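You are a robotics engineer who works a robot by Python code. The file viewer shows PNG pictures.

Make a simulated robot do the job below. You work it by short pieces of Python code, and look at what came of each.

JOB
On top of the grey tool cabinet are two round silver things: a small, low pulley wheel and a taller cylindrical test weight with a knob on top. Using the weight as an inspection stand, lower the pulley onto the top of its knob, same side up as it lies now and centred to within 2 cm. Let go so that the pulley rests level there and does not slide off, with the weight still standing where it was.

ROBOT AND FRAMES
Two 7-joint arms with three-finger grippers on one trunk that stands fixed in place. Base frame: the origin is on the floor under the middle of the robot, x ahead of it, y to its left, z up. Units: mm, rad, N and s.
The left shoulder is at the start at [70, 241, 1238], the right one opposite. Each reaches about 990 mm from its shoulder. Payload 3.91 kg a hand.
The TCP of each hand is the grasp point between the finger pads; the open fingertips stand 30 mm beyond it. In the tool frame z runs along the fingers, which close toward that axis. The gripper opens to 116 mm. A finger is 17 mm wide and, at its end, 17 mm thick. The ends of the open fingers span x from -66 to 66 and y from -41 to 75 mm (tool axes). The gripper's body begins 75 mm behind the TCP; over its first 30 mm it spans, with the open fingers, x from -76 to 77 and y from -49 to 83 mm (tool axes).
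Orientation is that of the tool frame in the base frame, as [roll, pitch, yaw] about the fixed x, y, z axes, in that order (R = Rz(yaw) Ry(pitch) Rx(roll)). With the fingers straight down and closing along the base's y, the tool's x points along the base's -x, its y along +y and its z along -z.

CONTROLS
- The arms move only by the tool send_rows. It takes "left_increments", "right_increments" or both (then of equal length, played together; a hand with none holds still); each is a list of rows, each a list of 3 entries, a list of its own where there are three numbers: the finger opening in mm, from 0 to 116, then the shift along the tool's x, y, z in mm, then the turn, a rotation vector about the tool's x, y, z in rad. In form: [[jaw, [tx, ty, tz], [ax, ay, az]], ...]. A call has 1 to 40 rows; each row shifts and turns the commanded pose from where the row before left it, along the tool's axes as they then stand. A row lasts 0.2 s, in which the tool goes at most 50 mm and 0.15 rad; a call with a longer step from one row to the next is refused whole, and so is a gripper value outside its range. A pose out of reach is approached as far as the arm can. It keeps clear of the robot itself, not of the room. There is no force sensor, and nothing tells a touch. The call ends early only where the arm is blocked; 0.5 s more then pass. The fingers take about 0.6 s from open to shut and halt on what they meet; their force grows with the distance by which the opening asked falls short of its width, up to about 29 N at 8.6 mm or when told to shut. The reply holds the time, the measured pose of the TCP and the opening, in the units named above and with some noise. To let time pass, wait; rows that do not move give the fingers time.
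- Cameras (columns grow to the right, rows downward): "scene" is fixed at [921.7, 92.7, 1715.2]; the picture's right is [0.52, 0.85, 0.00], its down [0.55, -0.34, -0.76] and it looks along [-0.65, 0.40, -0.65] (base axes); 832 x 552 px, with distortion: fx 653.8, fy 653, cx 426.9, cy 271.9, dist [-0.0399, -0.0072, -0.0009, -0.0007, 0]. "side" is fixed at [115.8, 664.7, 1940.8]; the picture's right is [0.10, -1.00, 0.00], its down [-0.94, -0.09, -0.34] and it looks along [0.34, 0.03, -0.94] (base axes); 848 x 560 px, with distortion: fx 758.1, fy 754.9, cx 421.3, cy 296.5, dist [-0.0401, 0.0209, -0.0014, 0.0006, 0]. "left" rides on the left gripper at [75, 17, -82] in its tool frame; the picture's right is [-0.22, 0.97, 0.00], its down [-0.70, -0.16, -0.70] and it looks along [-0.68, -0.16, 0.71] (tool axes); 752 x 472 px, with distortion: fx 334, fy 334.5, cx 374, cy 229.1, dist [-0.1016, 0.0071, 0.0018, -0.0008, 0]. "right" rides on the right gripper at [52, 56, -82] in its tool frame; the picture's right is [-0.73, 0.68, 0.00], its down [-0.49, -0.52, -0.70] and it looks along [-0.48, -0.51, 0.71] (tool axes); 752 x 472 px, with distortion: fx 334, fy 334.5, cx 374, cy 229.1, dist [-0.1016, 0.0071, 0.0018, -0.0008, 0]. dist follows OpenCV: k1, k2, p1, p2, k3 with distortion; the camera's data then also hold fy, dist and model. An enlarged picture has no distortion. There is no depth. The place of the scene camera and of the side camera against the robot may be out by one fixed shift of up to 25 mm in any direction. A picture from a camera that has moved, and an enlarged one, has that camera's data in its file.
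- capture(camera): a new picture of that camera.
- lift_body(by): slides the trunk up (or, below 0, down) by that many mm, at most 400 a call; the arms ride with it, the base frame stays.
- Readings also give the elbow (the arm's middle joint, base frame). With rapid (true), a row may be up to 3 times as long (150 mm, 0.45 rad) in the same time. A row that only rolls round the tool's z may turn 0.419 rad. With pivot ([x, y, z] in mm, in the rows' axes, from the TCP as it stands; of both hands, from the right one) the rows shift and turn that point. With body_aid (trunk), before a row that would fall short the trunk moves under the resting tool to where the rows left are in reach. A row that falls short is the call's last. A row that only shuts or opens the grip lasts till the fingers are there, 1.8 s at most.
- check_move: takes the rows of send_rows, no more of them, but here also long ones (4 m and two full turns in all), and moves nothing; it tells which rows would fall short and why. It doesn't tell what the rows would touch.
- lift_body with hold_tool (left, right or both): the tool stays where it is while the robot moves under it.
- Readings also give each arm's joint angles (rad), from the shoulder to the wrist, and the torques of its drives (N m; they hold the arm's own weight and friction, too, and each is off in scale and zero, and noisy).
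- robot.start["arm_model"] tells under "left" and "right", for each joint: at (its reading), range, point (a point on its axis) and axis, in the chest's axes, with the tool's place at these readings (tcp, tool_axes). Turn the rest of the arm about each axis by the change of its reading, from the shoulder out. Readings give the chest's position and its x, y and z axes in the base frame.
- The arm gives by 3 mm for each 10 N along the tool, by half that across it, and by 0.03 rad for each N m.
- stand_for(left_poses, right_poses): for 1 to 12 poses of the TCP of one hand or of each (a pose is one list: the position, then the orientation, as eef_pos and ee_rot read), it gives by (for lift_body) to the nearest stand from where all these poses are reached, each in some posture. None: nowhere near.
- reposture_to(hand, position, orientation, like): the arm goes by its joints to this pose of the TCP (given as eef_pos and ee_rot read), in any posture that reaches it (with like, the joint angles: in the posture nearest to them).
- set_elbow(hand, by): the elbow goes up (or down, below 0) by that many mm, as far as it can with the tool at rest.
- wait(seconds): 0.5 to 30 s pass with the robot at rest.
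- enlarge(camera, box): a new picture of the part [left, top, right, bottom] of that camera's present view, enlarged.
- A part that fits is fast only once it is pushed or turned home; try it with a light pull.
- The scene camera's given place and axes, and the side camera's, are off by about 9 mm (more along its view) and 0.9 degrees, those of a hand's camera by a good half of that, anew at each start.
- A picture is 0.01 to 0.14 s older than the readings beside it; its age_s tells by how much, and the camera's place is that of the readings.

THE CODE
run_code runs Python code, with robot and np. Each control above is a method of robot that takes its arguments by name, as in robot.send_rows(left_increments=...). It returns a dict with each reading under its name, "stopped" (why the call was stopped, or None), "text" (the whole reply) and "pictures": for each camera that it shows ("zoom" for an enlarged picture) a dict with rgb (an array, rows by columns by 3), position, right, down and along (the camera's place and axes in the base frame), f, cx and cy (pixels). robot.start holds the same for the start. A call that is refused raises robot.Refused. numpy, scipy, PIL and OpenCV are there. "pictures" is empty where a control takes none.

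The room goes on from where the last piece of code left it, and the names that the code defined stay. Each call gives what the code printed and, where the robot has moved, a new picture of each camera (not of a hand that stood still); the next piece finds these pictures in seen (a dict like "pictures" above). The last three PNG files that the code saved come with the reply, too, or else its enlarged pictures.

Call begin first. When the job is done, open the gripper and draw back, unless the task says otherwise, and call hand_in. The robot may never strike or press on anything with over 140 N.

Request:
begin()

```text
The code runs in /workdir/runs/start0.
time: 0.0
left_eef_pos: [431.3, 508.2, 1222.1]
left_ee_rot: [3.141, 0.001, 3.139]
left_finger_gap: 116.2
left_joint angles: [2.873, -0.099, -0.796, 1.913, 0.661, -1.323, -0.525]
left_joint torques: [14.78, -6.97, -3.33, -8.61, 0.02, -0.05, -0.09]
left_elbow: [191.4, 229.8, 1590.5]
right_eef_pos: [433.2, 10.4, 1190.3]
right_ee_rot: [-3.14, 0.001, 3.14]
right_finger_gap: 116.0
right_joint angles: [2.265, 0.438, 1.339, 1.972, 1.658, 1.709, -2.25]
right_joint torques: [18.79, 1.87, 10.74, -7.29, -0.24, 0.4, -0.24]
right_elbow: [342.0, -371.5, 1454.1]
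trunk travel left (down, up): [-775.0, 65.0]
chest position: [4.5, 1.1, 1238.1]
chest axes: [[1.0, -0.0002, -0.0033], [0.0002, 1.0, -0.0008], [0.0033, 0.0008, 1.0]]
at 0 s; pictures: scene, right, left, side
```

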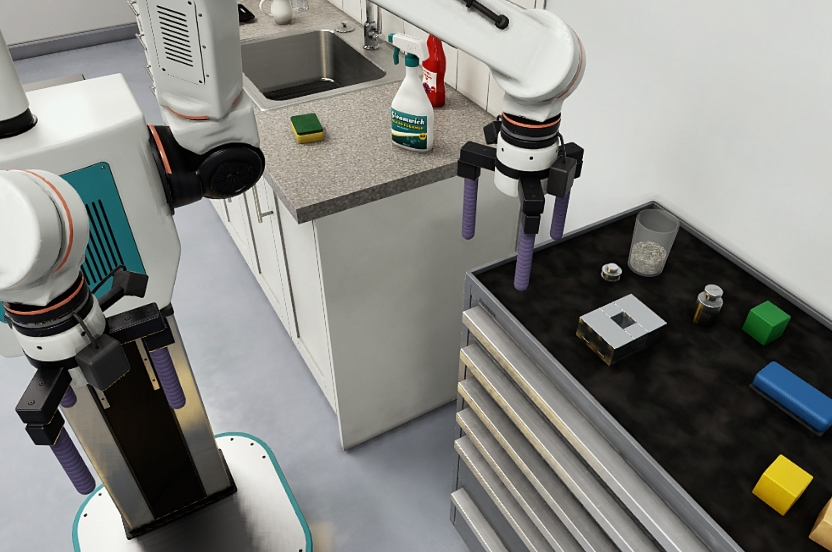

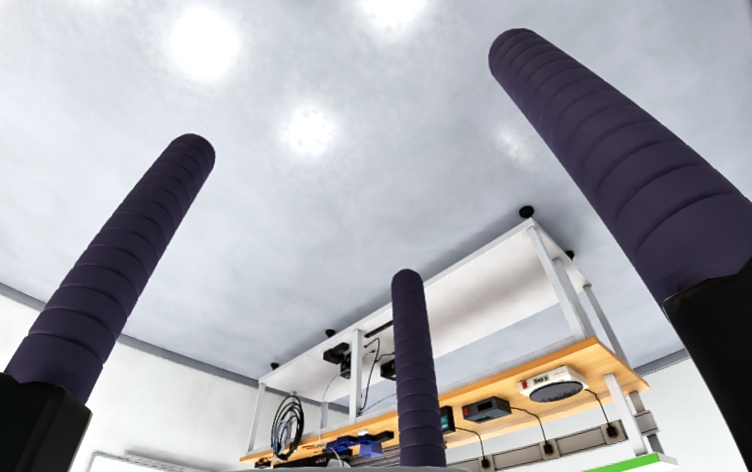

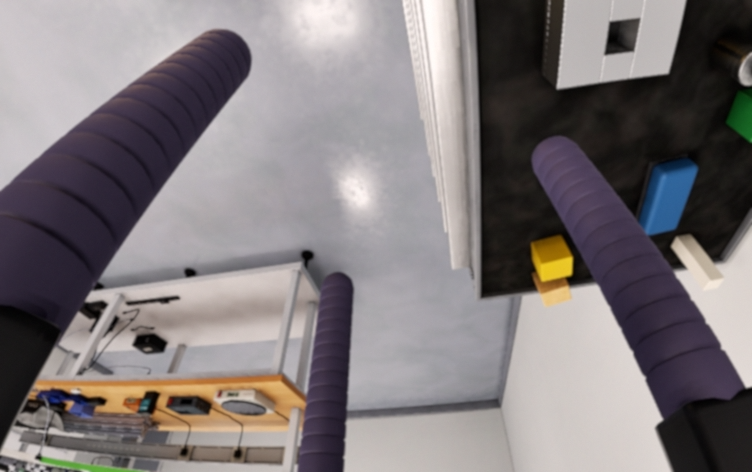

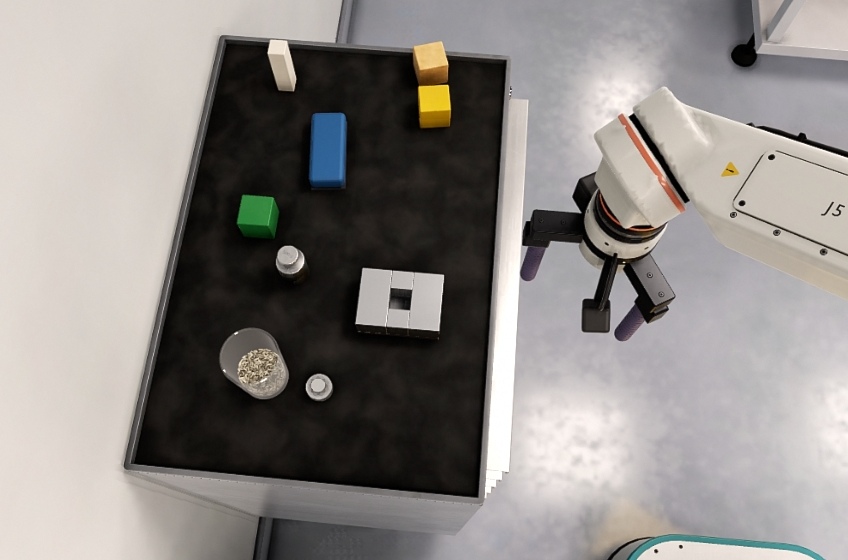

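```python
print(robot.start.keys())
for k,v in robot.start['pictures'].items():
    print(k,{a:b for a,b in v.items() if a!='rgb'})
from PIL import Image
Z={}
def zoom(cam,box,name):
    r=robot.enlarge(camera=cam,box=box)
    p=r['pictures']['zoom']; Z[name]=p
    Image.fromarray(p['rgb']).save(name+'.png')
    print(name,p['rgb'].shape,{a:b for a,b in p.items() if a!='rgb'})
    return p
zoom('scene',[580,230,750,345],'a');zoom('side',[250,340,385,430],'b');zoom('side',[225,220,360,310],'c')
```

```text
dict_keys(['stopped', 'text', 'time', 'left_eef_pos', 'left_ee_rot', 'left_finger_gap', 'left_joint angles', 'left_joint torques', 'left_elbow', 'right_eef_pos', 'right_ee_rot', 'right_finger_gap', 'right_joint angles', 'right_joint torques', 'right_elbow', 'trunk travel left (down, up)', 'chest position', 'chest axes', 'pictures', 'arm_model'])
scene {'position': array([ 921.7,   92.7, 1715.2]), 'right': array([0.5242, 0.8516, 0.    ]), 'down': array([ 0.5534, -0.3406, -0.7601]), 'along': array([-0.6473,  0.3984, -0.6498]), 'f': 653.8, 'cx': 426.9, 'cy': 271.9, 'fy': 653.0, 'dist': array([-0.0399, -0.0072, -0.0009, -0.0007,  0.    ]), 'model': 'radial', 'age_s': 0.112}
right {'position': array([ 383.3,   67.3, 1272.3]), 'right': array([ 0.7339,  0.6792, -0.0009]), 'down': array([ 0.486 , -0.524 ,  0.6995]), 'along': array([ 0.4747, -0.5138, -0.7146]), 'f': 334.0, 'cx': 374.0, 'cy': 229.1, 'fy': 334.5, 'dist': array([-0.1016,  0.0071,  0.0018, -0.0008,  0.    ]), 'model': 'radial', 'age_s': 0.096}
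left {'position': array([ 356.8,  525.4, 1303.7]), 'right': array([2.240e-01, 9.746e-01, 1.000e-04]), 'down': array([ 0.6964, -0.1602,  0.6995]), 'along': array([ 0.6817, -0.1567, -0.7147]), 'f': 334.0, 'cx': 374.0, 'cy': 229.1, 'fy': 334.5, 'dist': array([-0.1016,  0.0071,  0.0018, -0.0008,  0.    ]), 'model': 'radial', 'age_s': 0.103}
side {'position': array([ 115.8,  664.7, 1940.8]), 'right': array([ 0.0967, -0.9953,  0.    ]), 'down': array([-0.9359, -0.091 , -0.3404]), 'along': array([ 0.3388,  0.0329, -0.9403]), 'f': 758.1, 'cx': 421.3, 'cy': 296.5, 'fy': 754.9, 'dist': array([-0.0401,  0.0209, -0.0014,  0.0006,  0.    ]), 'model': 'radial', 'age_s': 0.114}
a (550, 832, 3) {'position': array([ 921.7,   92.7, 1715.2]), 'right': array([0.5242, 0.8516, 0.    ]), 'down': array([ 0.5534, -0.3406, -0.7601]), 'along': array([-0.6473,  0.3984, -0.6498]), 'f': 3088.4, 'cx': -719.2, 'cy': 199.6, 'age_s': 0.112}
b (565, 848, 3) {'position': array([ 115.8,  664.7, 1940.8]), 'right': array([ 0.0967, -0.9953,  0.    ]), 'down': array([-0.9359, -0.091 , -0.3404]), 'along': array([ 0.3388,  0.0329, -0.9403]), 'f': 4711.2, 'cx': 1071.2, 'cy': -271.8, 'age_s': 0.114}
c (565, 848, 3) {'position': array([ 115.8,  664.7, 1940.8]), 'right': array([ 0.0967, -0.9953,  0.    ]), 'down': array([-0.9359, -0.091 , -0.3404]), 'along': array([ 0.3388,  0.0329, -0.9403]), 'f': 4724.7, 'cx': 1228.6, 'cy': 479.8, 'age_s': 0.114}
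at 0 s; pictures: a.png, b.png, c.png
```

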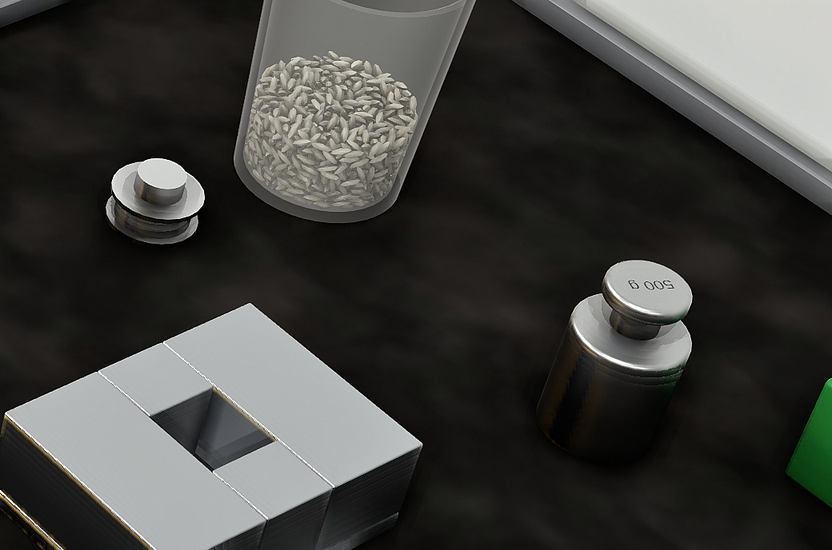

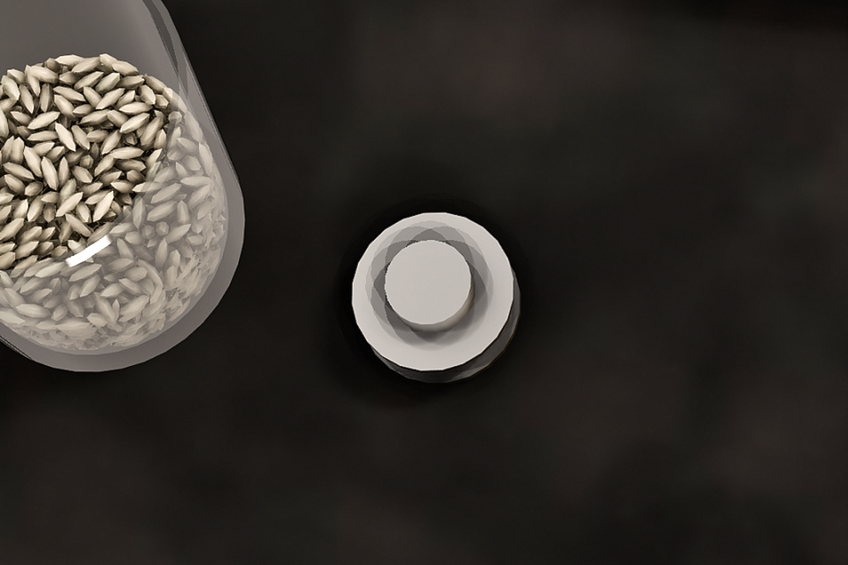

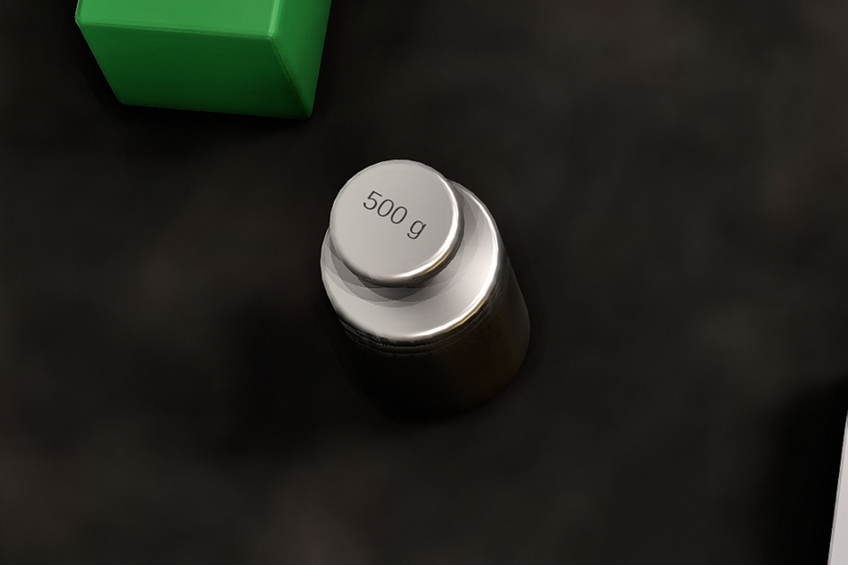

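```python
import cv2
from scipy.spatial.transform import Rotation as Rot
def ray(p,uv):
    if 'dist' in p:
        K=np.array([[p['f'],0,p['cx']],[0,p.get('fy',p['f']),p['cy']],[0,0,1.]])
        x,y=cv2.undistortPointsIter(np.array([[uv]],float),K,np.array(p['dist'],float),None,None,(3,100,1e-9))[0,0]
    else:
        x=(uv[0]-p['cx'])/p['f'];y=(uv[1]-p['cy'])/p['f']
    d=x*np.array(p['right'])+y*np.array(p['down'])+np.array(p['along'])
    return np.array(p['position'],float),d/np.linalg.norm(d)
def tri(*obs):
    A=np.zeros((3,3));b=np.zeros(3);rs=[ray(*o) for o in obs]
    for o,d in rs:
        M=np.eye(3)-np.outer(d,d);A+=M;b+=M@o
    X=np.linalg.solve(A,b)
    return X.round(1),[round(float(np.linalg.norm(np.cross(X-o,d))),1) for o,d in rs]
def atz(p,uv,z):
    o,d=ray(p,uv);return o+d*(z-o[2])/d[2]
def proj(p,X):
    v=np.array(X,float)-p['position'];c=np.array([v@p['right'],v@p['down'],v@p['along']])
    K=np.array([[p['f'],0,p['cx']],[0,p.get('fy',p['f']),p['cy']],[0,0,1.]])
    return cv2.projectPoints(c[None],np.zeros(3),np.zeros(3),K,np.array(p.get('dist',np.zeros(5)),float))[0][0,0]
S=robot.start['pictures']
print('pulley',tri((Z['a'],(160,173)),(Z['b'],(428,282))))
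print('flange',tri((Z['a'],(157,189)),(Z['b'],(432,291))))
print('knob',tri((Z['a'],(648,287)),(Z['c'],(395,218))))
print('glass top',tri((S['scene'],(657,221)),(S['side'],(248,355))))
print('corner',tri((S['scene'],(468,273)),(S['side'],(482,499))))
print('corner',tri((S['scene'],(655,202)),(S['side'],(125,467))))
print('block corner',tri((S['scene'],(632,294)),(S['side'],(356,324))))
print('block corner',tri((S['scene'],(666,323)),(S['side'],(361,268))))
print('green',tri((S['scene'],(770,312)),(S['side'],(256,211))))
print(robot.start['arm_model'])
for a,b in [((467,237),(624,332)),((521,286),(529,274))]:
    print(tri((S['scene'],a),(S['side'],b)))
```

```text
pulley (array([335.6, 828.6, 970.5]), [9.5, 9.5])
flange (array([335.6, 828.8, 962.5]), [9.6, 9.6])
knob (array([ 499.3,  886.6, 1010.8]), [8.3, 8.3])
glass top (array([ 347.1,  906.2, 1046.7]), [8.3, 8.3])
corner (array([210.5, 604.6, 966.2]), [9.2, 9.2])
corner (array([ 209.7, 1071.2,  946.2]), [13.3, 13.3])
block corner (array([419.1, 787.6, 988.3]), [9.9, 9.9])
block corner (array([497.6, 788.6, 987.1]), [6.7, 6.7])
green (array([570.5, 946.8, 988.9]), [8.8, 8.8])
{'left': {'at': [2.87229, -0.09896, -0.79622, 1.91201, 0.66218, -1.32296, -0.525], 'range': [[-1.15192, 2.96706], [-0.40143, 2.56563], [-2.56563, 2.56563], [0.03491, 2.51327], [-2.86234, 2.86234], [-2.86234, 2.86234], [-3.00197, 3.00197]], 'point': [[65.9, 164.1, 0.7], [65.9, 240.0, 0.8], [95.0, 228.9, 107.4], [185.3, 226.3, 352.4], [271.5, 318.8, 326.9], [421.5, 505.3, 213.0], [421.8, 505.4, 158.0]], 'axis': [[0.0, -1.0, -0.0008], [-0.9648, -0.0002, 0.2629], [-0.2616, 0.0996, -0.96], [-0.6715, 0.6957, 0.2551], [-0.5658, -0.7037, 0.4298], [0.4303, -0.7503, 0.5019], [-0.0062, -0.0013, 1.0]], 'slides': [False, False, False, False, False, False, False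], 'tcp': [422.9, 505.6, -12.0], 'tool_axes': [[-1.0, 0.0008, -0.0062], [0.0008, 1.0, 0.0013], [0.0062, 0.0013, -1.0]]}, 'right': {'at': [2.26561, 0.43843, 1.33814, 1.97152, 1.65859, 1.70955, -2.2506], 'range': [[-1.15192, 2.96706], [-0.40143, 2.56563], [-2.56563, 2.56563], [0.03491, 2.51327], [-2.86234, 2.86234], [-2.86234, 2.86234], [-3.00197, 3.00197]], 'point': [[65.9, -166.1, 0.5], [65.9, -242.0, 0.4], [143.0, -289.2, 65.0], [337.8, -370.6, 218.6], [384.1, -250.3, 219.1], [425.8, 8.7, 180.8], [426.1, 8.8, 125.8]], 'axis': [[0.0, -1.0, -0.0008], [0.6428, 0.0006, -0.7661], [0.6936, -0.4249, 0.5817], [-0.5505, 0.2082, 0.8085], [0.1573, 0.9769, -0.1444], [-0.6704, 0.5456, -0.5029], [0.0052, 0.0013, -1.0]], 'slides': [False, False, False, False, False, False, False], 'tcp': [426.9, 9.0, -44.2], 'tool_axes': [[-1.0, 0.0009, -0.0052], [0.0009, 1.0, 0.0013], [0.0052, 0.0013, -1.0]]}}
(array([ 369.3,  485.4, 1197.3]), [7.3, 7.3])
(array([ 437.2,  559.3, 1129.6]), [16.5, 16.5])
at 0 s; pictures: none, as the robot has not moved
```

```python
def Rdown(yaw_deg):
    return Rot.from_euler('z',yaw_deg,degrees=True)*Rot.from_euler('xyz',[np.pi,0,np.pi])
last=robot.start
def pose(r=None):
    r=r or last
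    return np.array(r['left_eef_pos'],float),Rot.from_euler('xyz',r['left_ee_rot'])
def mkrows(p0,R0,p1,R1,jaw,step=25,astep=0.1,n=None):
    p0=np.array(p0,float);p1=np.array(p1,float)
    rv=(R0.inv()*R1).as_rotvec()
    if n is None: n=max(1,int(np.ceil(max(np.linalg.norm(p1-p0)/step,np.linalg.norm(rv)/astep))))
    rows=[];R=R0
    for i in range(n):
        rows.append([float(jaw),[float(x) for x in R.inv().apply((p1-p0)/n)],[float(x) for x in rv/n]])
        R=R*Rot.from_rotvec(rv/n)
    return rows
p0,R0=pose()
for P in [(335,828,980),(499,886,1045),(503,876,1045),(495,868,1045)]:
  for yaw in (0,52):
    r=robot.check_move(left_increments=mkrows(p0,R0,P,Rdown(yaw),116,n=10))
    print(P,yaw,r['text'])
    print(robot.stand_for(left_poses=[list(P)+list(Rdown(yaw).as_euler('xyz'))])['text'])
```

```text
(335, 828, 980) 0 every row is in reach
by: 0.0
(335, 828, 980) 52 every row is in reach
by: 0.0
(499, 886, 1045) 0 left hand would fall short: row 10 (row 10: the arm is stretched; short by 12.0 mm and 0.0 rad; no clear posture reaches the last pose from here; it does with the tool turned by [0.524, 0.0, 0.0] rad about the base axes; with body_aid the robot looks for a place from which the rows are in reach)
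by: None
(499, 886, 1045) 52 left hand would fall short: row 10 (row 10: the arm is stretched; short by 12.0 mm and 0.017 rad; no clear posture reaches the last pose from here; it does with the tool turned by [0.524, 0.07, 0.0] rad about the base axes; with body_aid the robot looks for a place from which the rows are in reach)
by: None
(503, 876, 1045) 0 left hand would fall short: row 10 (row 10: the arm is stretched; short by 4.0 mm and 0.0 rad; no clear posture reaches the last pose from here; it does with the tool turned by [0.192, -0.192, 0.0] rad about the base axes; with body_aid the robot looks for a place from which the rows are in reach)
by: None
(503, 876, 1045) 52 left hand would fall short: row 10 (row 10: the arm is stretched; short by 4.0 mm and 0.0 rad; no clear posture reaches the last pose from here; it does with the tool turned by [0.209, -0.157, 0.0] rad about the base axes; with body_aid the robot looks for a place from which the rows are in reach)
by: None
(495, 868, 1045) 0 every row is in reach
by: None
(495, 868, 1045) 52 every row is in reach
by: None
at 0 s; pictures: scene, side
```

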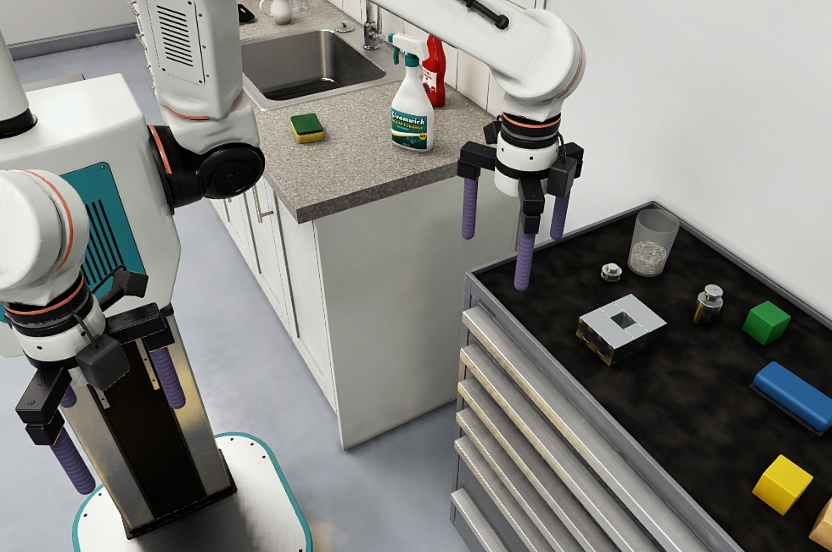

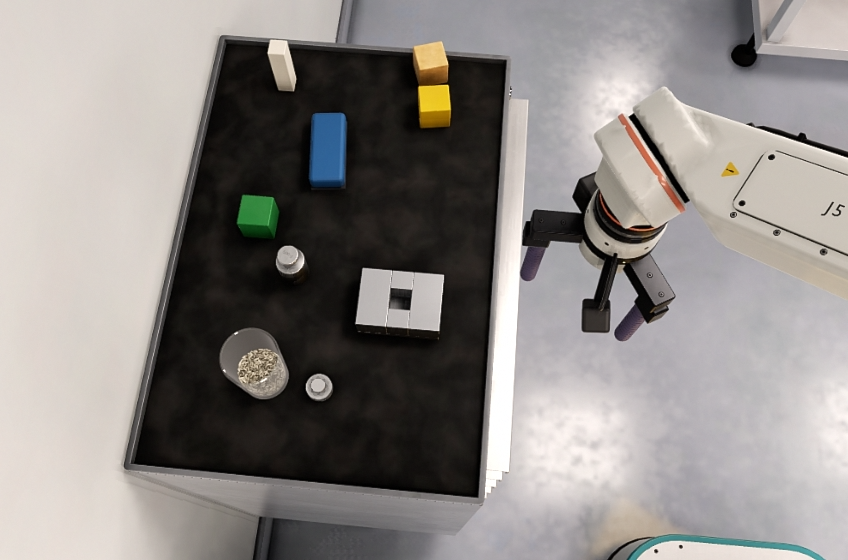

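```python
cmd=[np.array([431.3,508.2,1222.1]),Rdown(0)]
LOG=[]
def go(P,R=None,jaw=None,step=25,astep=0.1,n=None,hold=0,quiet=False):
    global last,curjaw
    if R is None:R=cmd[1]
    if jaw is None: jaw=curjaw
    rows=mkrows(cmd[0],cmd[1],P,R,jaw,step,astep,n)+[[float(jaw),[0,0,0],[0,0,0]]]*hold
    c=robot.check_move(left_increments=rows)
    if 'every row is in reach' not in c['text']:
        print('NOT MOVED',c['text']);return None
    r=robot.send_rows(left_increments=rows)
    last=r;cmd[0]=np.array(P,float);cmd[1]=R;curjaw=jaw
    p,Rm=pose(r)
    if not quiet: print('t',r['time'],'pos',p,'err',(p-cmd[0]).round(1),'rot err',np.degrees((Rm*R.inv()).as_rotvec()).round(2),'gap',r['left_finger_gap'],'stopped',r['stopped'],'elbow',r['left_elbow'],'q',r['left_joint angles'],'chest',r['chest position'])
    return r
curjaw=116
V={}
def snap(name):
    out={}
    for c in ('left','scene','side'):
        r=robot.capture(camera=c); out[c]=r['pictures'][c]
        if c=='left': out['r']={k:v for k,v in r.items() if k!='pictures'}
    V[name]=out
    return out
r=go((340,730,1150),Rdown(52))
v=snap('v1');print(v['r']['text'])
```

```text
t 2.9 pos [ 340.   728.6 1150.5] err [ 0.  -1.4  0.5] rot err [-0.24  0.07 -0.17] gap 116.2 stopped None elbow [257.1, 377.8, 1527.6] q [2.609, 0.293, -1.189, 1.614, 0.803, -1.295, -0.119] chest [4.4, 1.5, 1237.6]
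taken
at 3 s; pictures: scene, left, side
```

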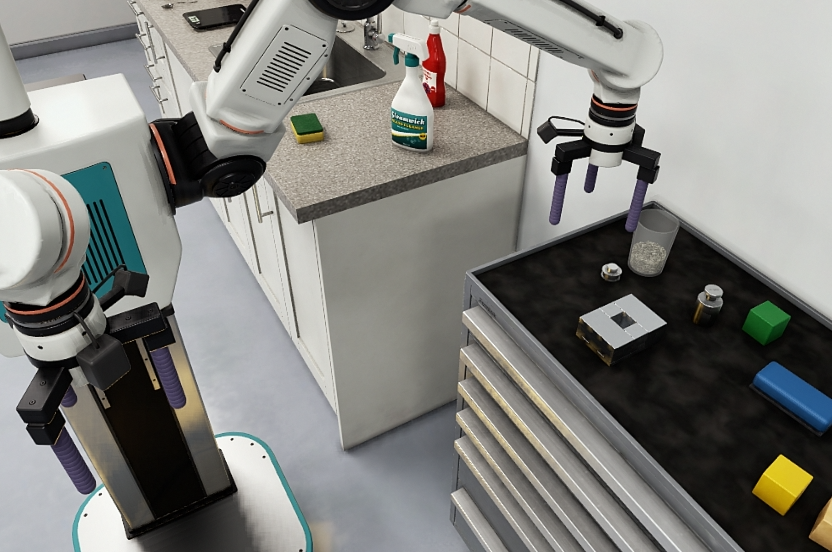

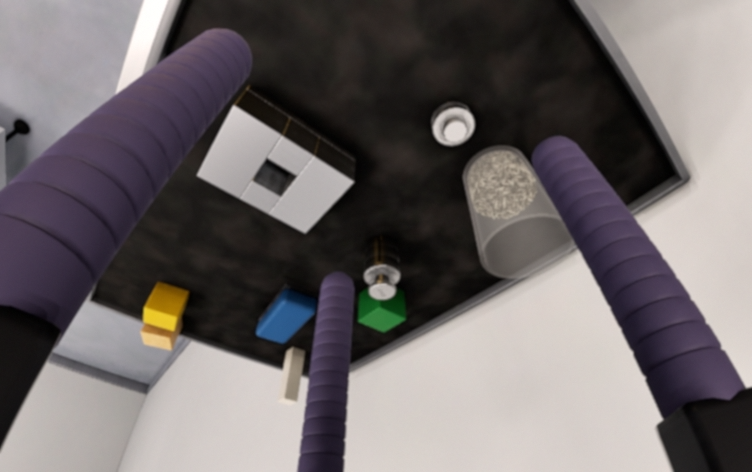

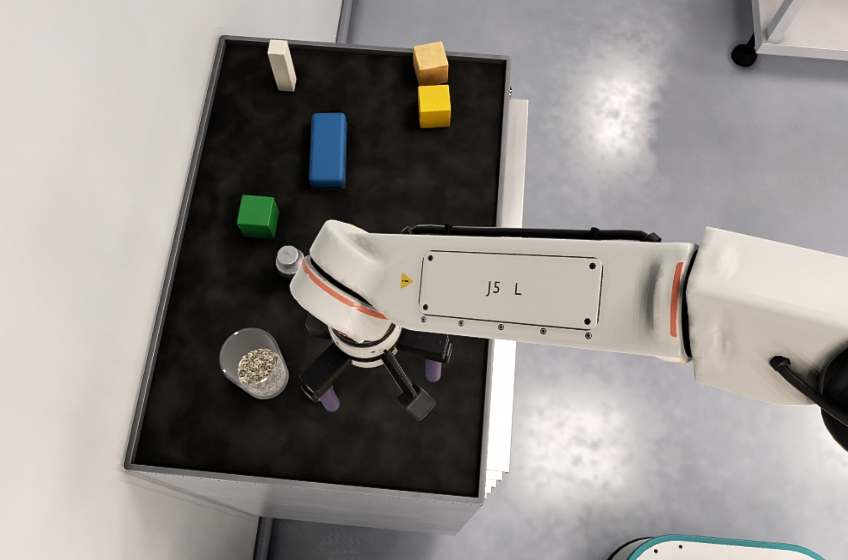

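```python
print({k:v for k,v in V['v1']['r'].items()})
print(tri((V['v1']['left'],(455,131)),(Z['b'],(428,282))),tri((V['v1']['left'],(455,131)),(Z['a'],(160,173))))
print(tri((V['v1']['left'],(382,291)),(Z['c'],(395,218))),tri((V['v1']['left'],(382,291)),(Z['a'],(648,287))))
PUL=np.array([335,822,970.]);KN=np.array([500,880,1010.])
ZV={}
def zat(cam,X,half,name,save=True):
    p=robot.capture(camera=cam)['pictures'][cam]
    u,v=proj(p,X);H,W=p['rgb'].shape[:2]
    hw=half;hh=half*H/W
    u=min(max(u,hw),W-hw);v=min(max(v,hh),H-hh)
    box=[int(u-hw),int(v-hh),int(u+hw),int(v+hh)]
    z=robot.enlarge(camera=cam,box=box)['pictures']['zoom'];ZV[name]=z
    if save: Image.fromarray(z['rgb']).save(name+'.png')
    return z
def view(name):
    snap(name);V[name]['pose']=pose(last)
    a=zat('left',PUL,63,name+'p',False);b=zat('left',KN,63,name+'k',False)
    h=min(a['rgb'].shape[0],b['rgb'].shape[0])
    Image.fromarray(np.hstack([a['rgb'][:h],b['rgb'][:h]])).save(name+'.png')
    print(name,a['rgb'].shape,b['rgb'].shape,a['position'])
view('v1')
go((400,800,1130),Rdown(100));view('v2')
```

```text
{'stopped': None, 'text': 'taken', 'taken': ''}
(array([336.1, 821. , 970.9]), [6.9, 6.9]) (array([344.5, 824.4, 976.6]), [5.8, 5.8])
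(array([ 489.9,  870.5, 1032. ]), [7.3, 7.3]) (array([ 509.7,  879.8, 1021.5]), [2.8, 2.8])
v1 (472, 752, 3) (472, 752, 3) [ 280.5  681.4 1232.6]
t 5.9 pos [ 397.2  799.3 1129.7] err [-2.8 -0.7 -0.3] rot err [-0.03  0.15 -0.16] gap 116.2 stopped None elbow [300.7, 428.0, 1458.8] q [2.368, 0.45, -1.185, 1.253, 1.021, -1.471, 0.794] chest [4.0, 2.0, 1237.8]
v2 (472, 752, 3) (472, 752, 3) [ 392.7  721.4 1212.3]
at 6 s; pictures: scene, left, side, v1.png, v2.png
```

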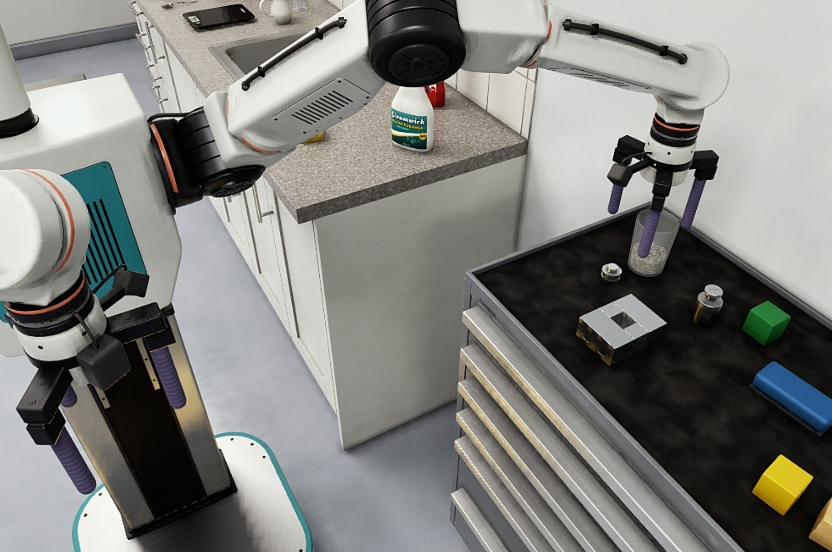

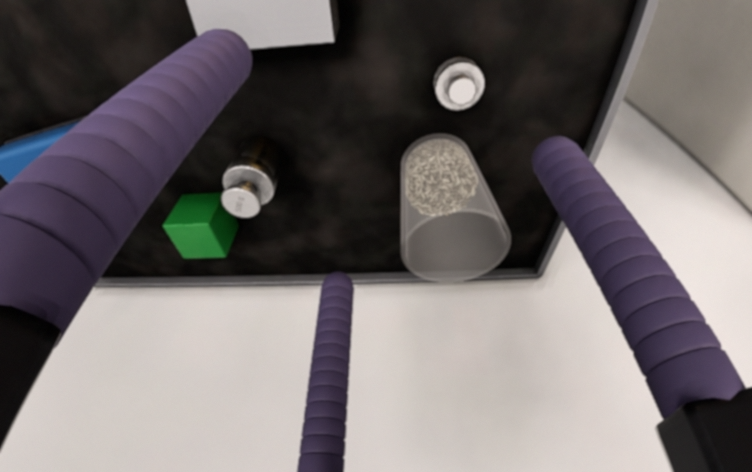

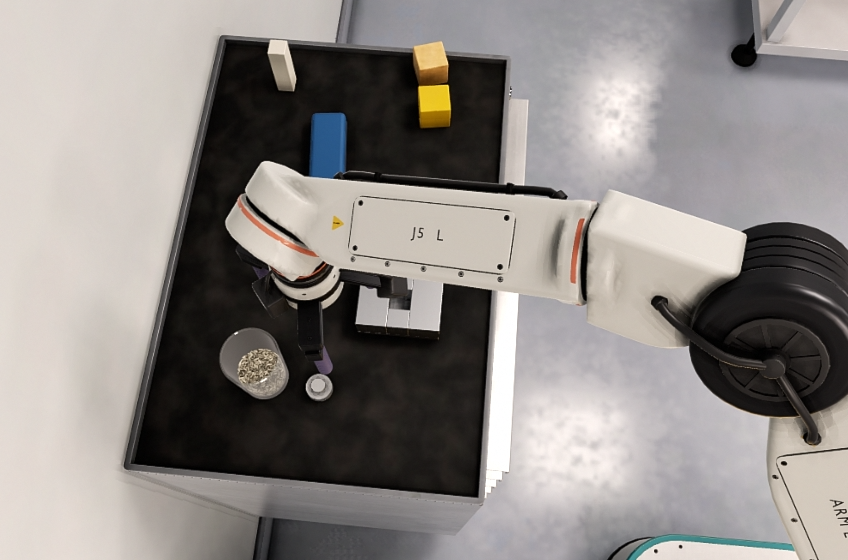

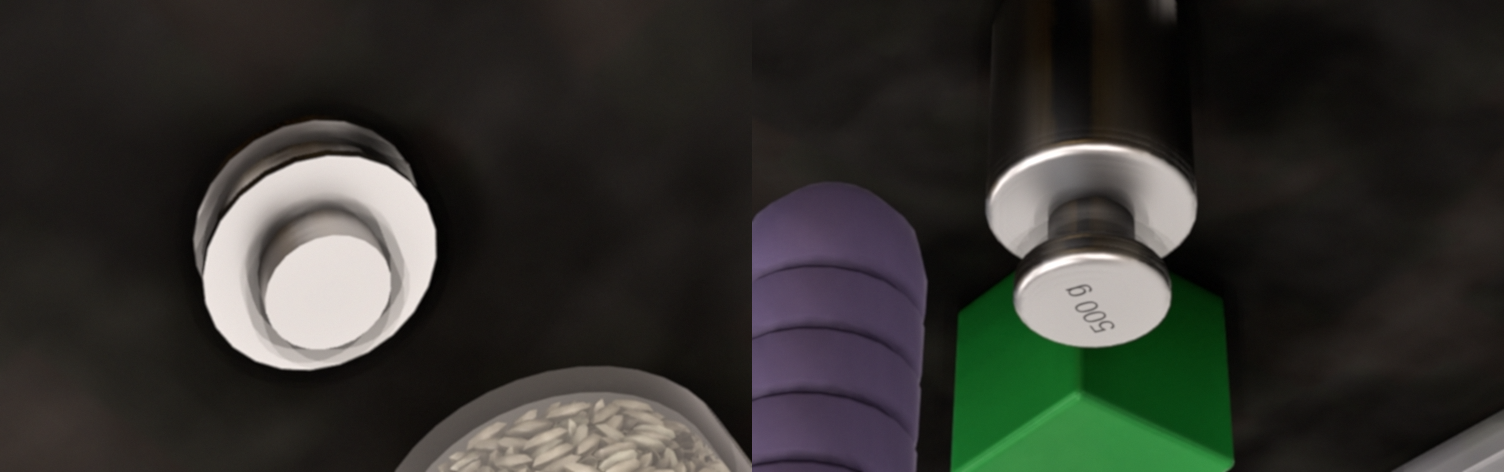

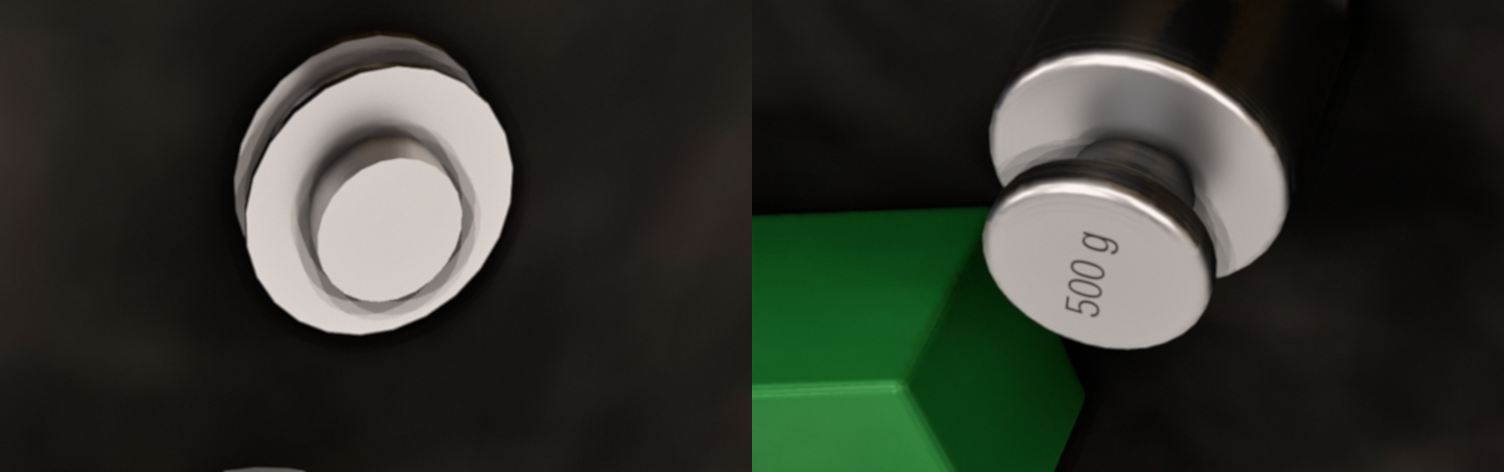

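```python
go((430,790,1130),Rdown(150));view('v3')
go((330,820,1130),Rdown(10));view('v4')
go((400,830,1130),Rdown(-40));view('v5')
```

```text
t 8.1 pos [ 429.9  788.9 1131.1] err [-0.1 -1.1  1.1] rot err [ 0.08 -0.05  0.38] gap 116.2 stopped None elbow [325.7, 415.6, 1442.6] q [2.281, 0.412, -1.203, 1.215, 1.143, -1.531, 1.707] chest [4.2, 1.9, 1237.6]
v3 (472, 752, 3) (472, 752, 3) [ 485.6  736.6 1212.7]
t 13.5 pos [ 329.6  820.9 1129.6] err [-0.4  0.9 -0.4] rot err [-0.22  0.08 -0.23] gap 116.2 stopped None elbow [223.5, 463.3, 1494.4] q [2.642, 0.565, -1.143, 1.311, 0.651, -1.351, -0.766] chest [4.1, 2.5, 1237.9]
v4 (472, 752, 3) (472, 752, 3) [ 252.   824.2 1212.9]
t 15.9 pos [ 397.9  829.5 1129.1] err [-2.1 -0.5 -0.9] rot err [-0.28  0.16 -0.03] gap 116.2 stopped None elbow [217.8, 493.9, 1463.7] q [2.635, 0.681, -0.908, 1.108, 0.457, -1.435, -1.374] chest [3.3, 2.2, 1238.6]
v5 (472, 752, 3) (472, 752, 3) [ 351.5  890.3 1212.3]
at 16 s; pictures: scene, left, side, v3.png, v4.png, v5.png
```

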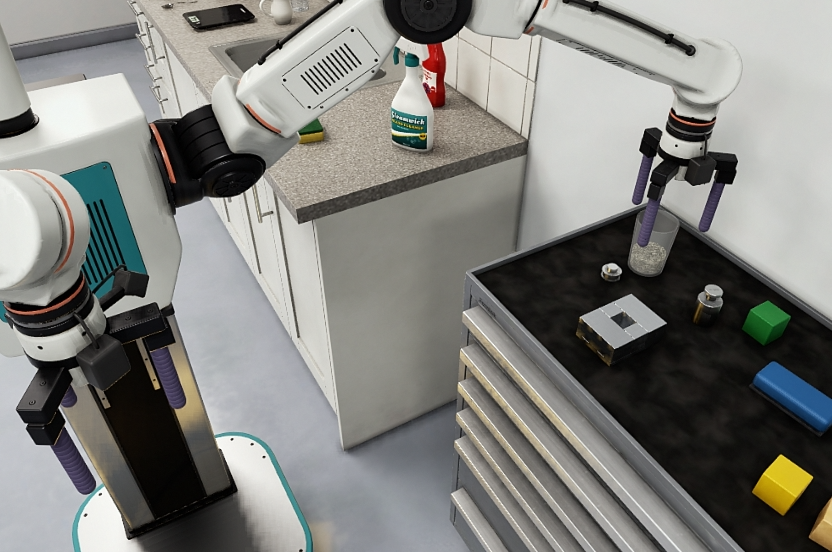

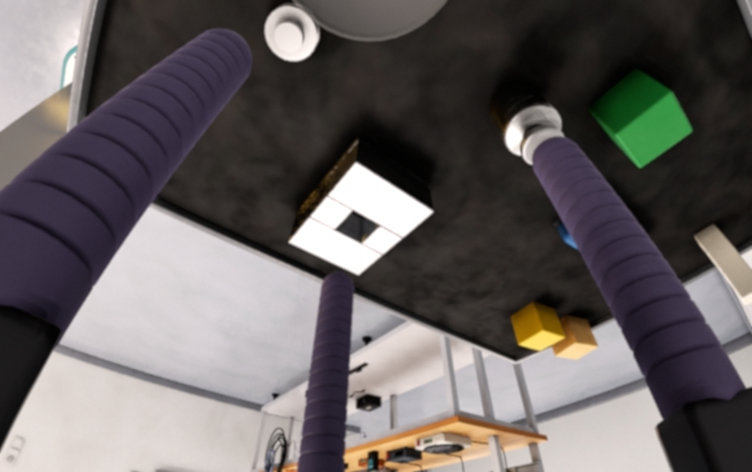

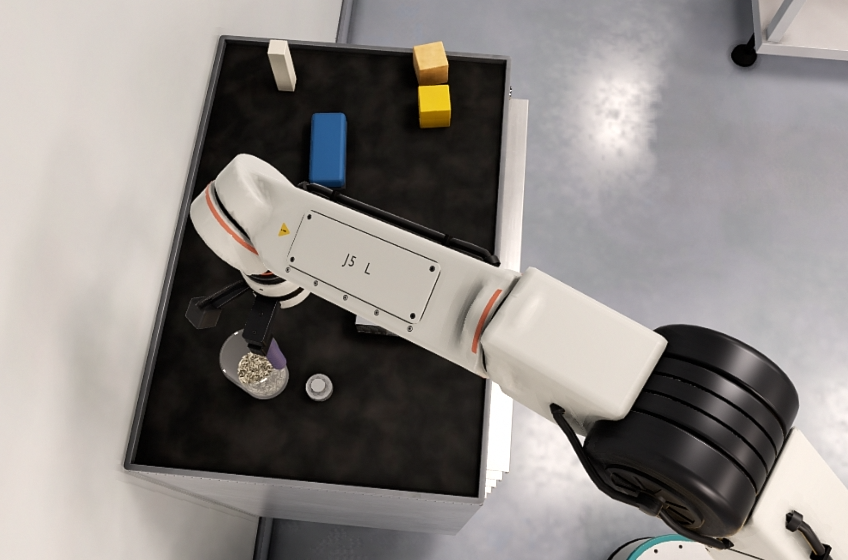

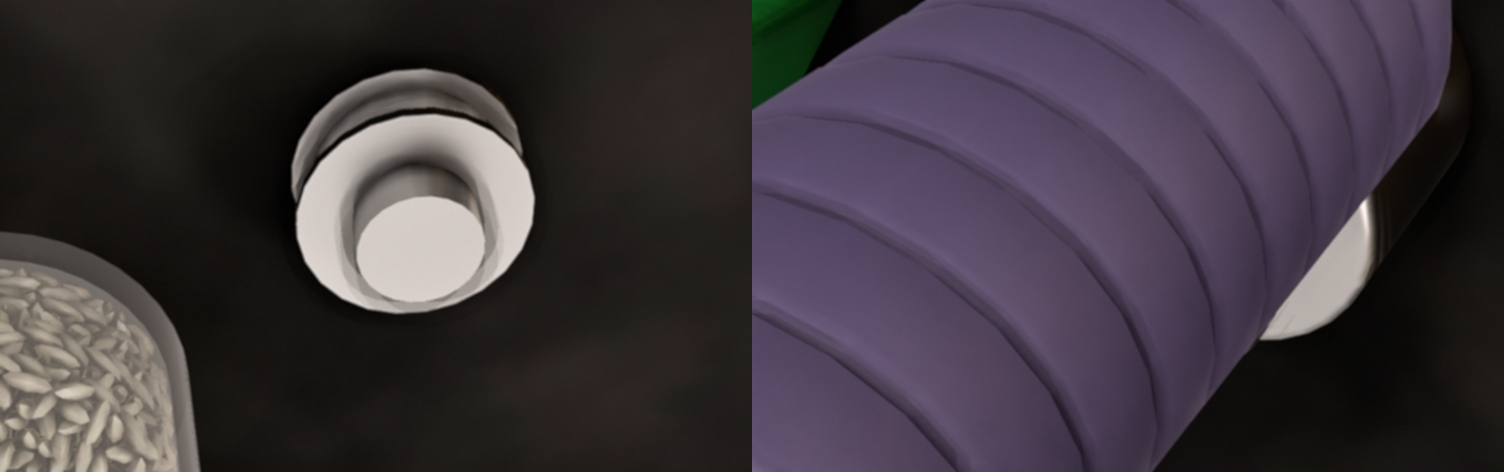

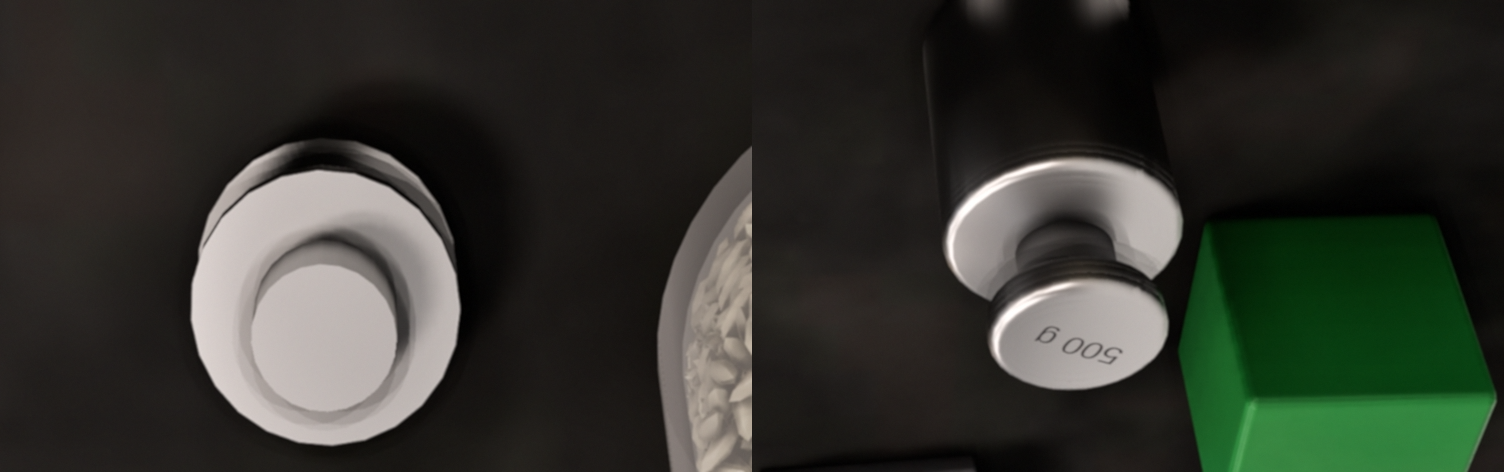

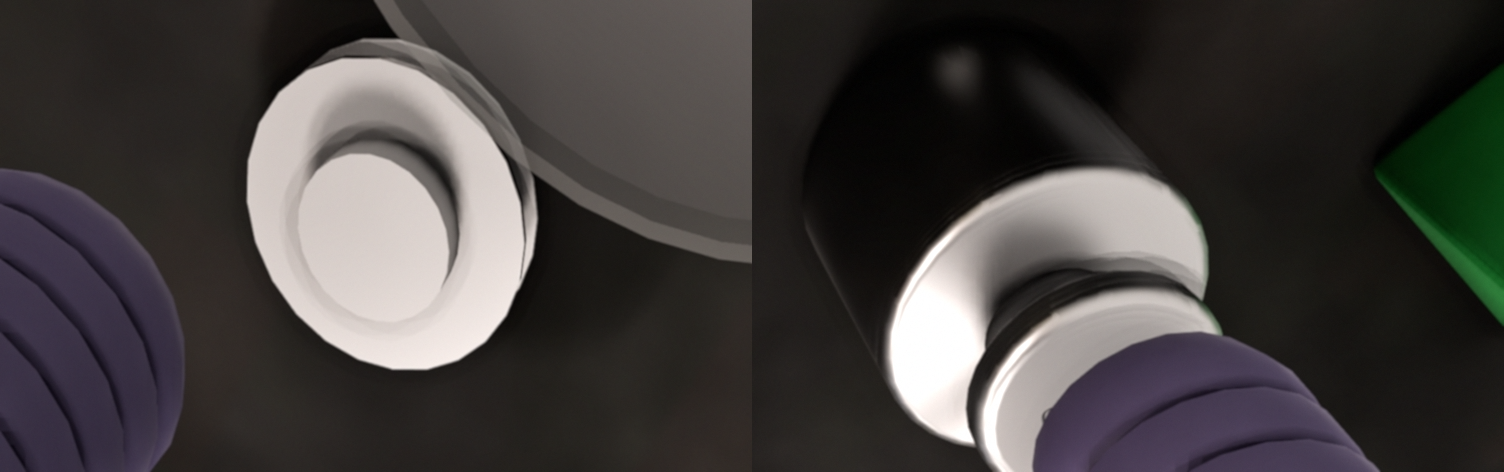

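```python
for n in ('v3','v4'):
    Image.fromarray(V[n]['left']['rgb']).resize((1504,944),Image.LANCZOS).save(n+'full.png')
hub={'v1':(327,292),'v2':(389,230),'v3':(420,249),'v4':(324,338),'v5':(374,237)}
fl={'v1':(320,262),'v2':(380,200),'v3':(416,213),'v4':(325,307),'v5':(386,213)}
kn={'v1':(341,301),'v2':(346,266),'v4':(328,335)}
print(tri(*[(ZV[k+'p'],u) for k,u in hub.items()]))
print(tri(*[(ZV[k+'p'],u) for k,u in fl.items()]))
print(tri(*[(ZV[k+'k'],u) for k,u in kn.items()]))
for n in hub:
    print(n,V[n]['left']['position'],ZV[n+'p']['position'],ZV[n+'k']['position'],ZV[n+'p']['along'],ZV[n+'k']['along'])
```

```text
(array([339.3, 813.7, 986.4]), [0.5, 2.8, 1.3, 1.4, 1.7])
(array([338.8, 813.7, 977.3]), [0.7, 3.0, 1.6, 1.5, 1.8])
(array([ 497.6,  869. , 1030.5]), [0.8, 1.6, 1.3])
v1 [ 280.5  681.4 1232.6] [ 280.5  681.4 1232.6] [ 280.5  681.4 1232.6] [ 0.5427  0.4385 -0.7164] [ 0.5427  0.4385 -0.7164]
v2 [ 392.7  721.4 1212.3] [ 392.7  721.4 1212.3] [ 392.7  721.4 1212.3] [ 0.0368  0.6981 -0.715 ] [ 0.0368  0.6981 -0.715 ]
v3 [ 485.6  736.6 1212.7] [ 485.6  736.6 1212.7] [ 485.6  736.6 1212.7] [-0.5141  0.4757 -0.7138] [-0.5141  0.4757 -0.7138]
v4 [ 252.   824.2 1212.9] [ 252.   824.2 1212.9] [ 252.   824.2 1212.9] [ 0.6981 -0.0424 -0.7148] [ 0.6981 -0.0424 -0.7148]
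v5 [ 351.5  890.3 1212.3] [ 351.5  890.3 1212.3] [ 351.5  890.3 1212.3] [ 0.4196 -0.5603 -0.7141] [ 0.4196 -0.5603 -0.7141]
at 16 s; pictures: v3full.png, v4full.png
```

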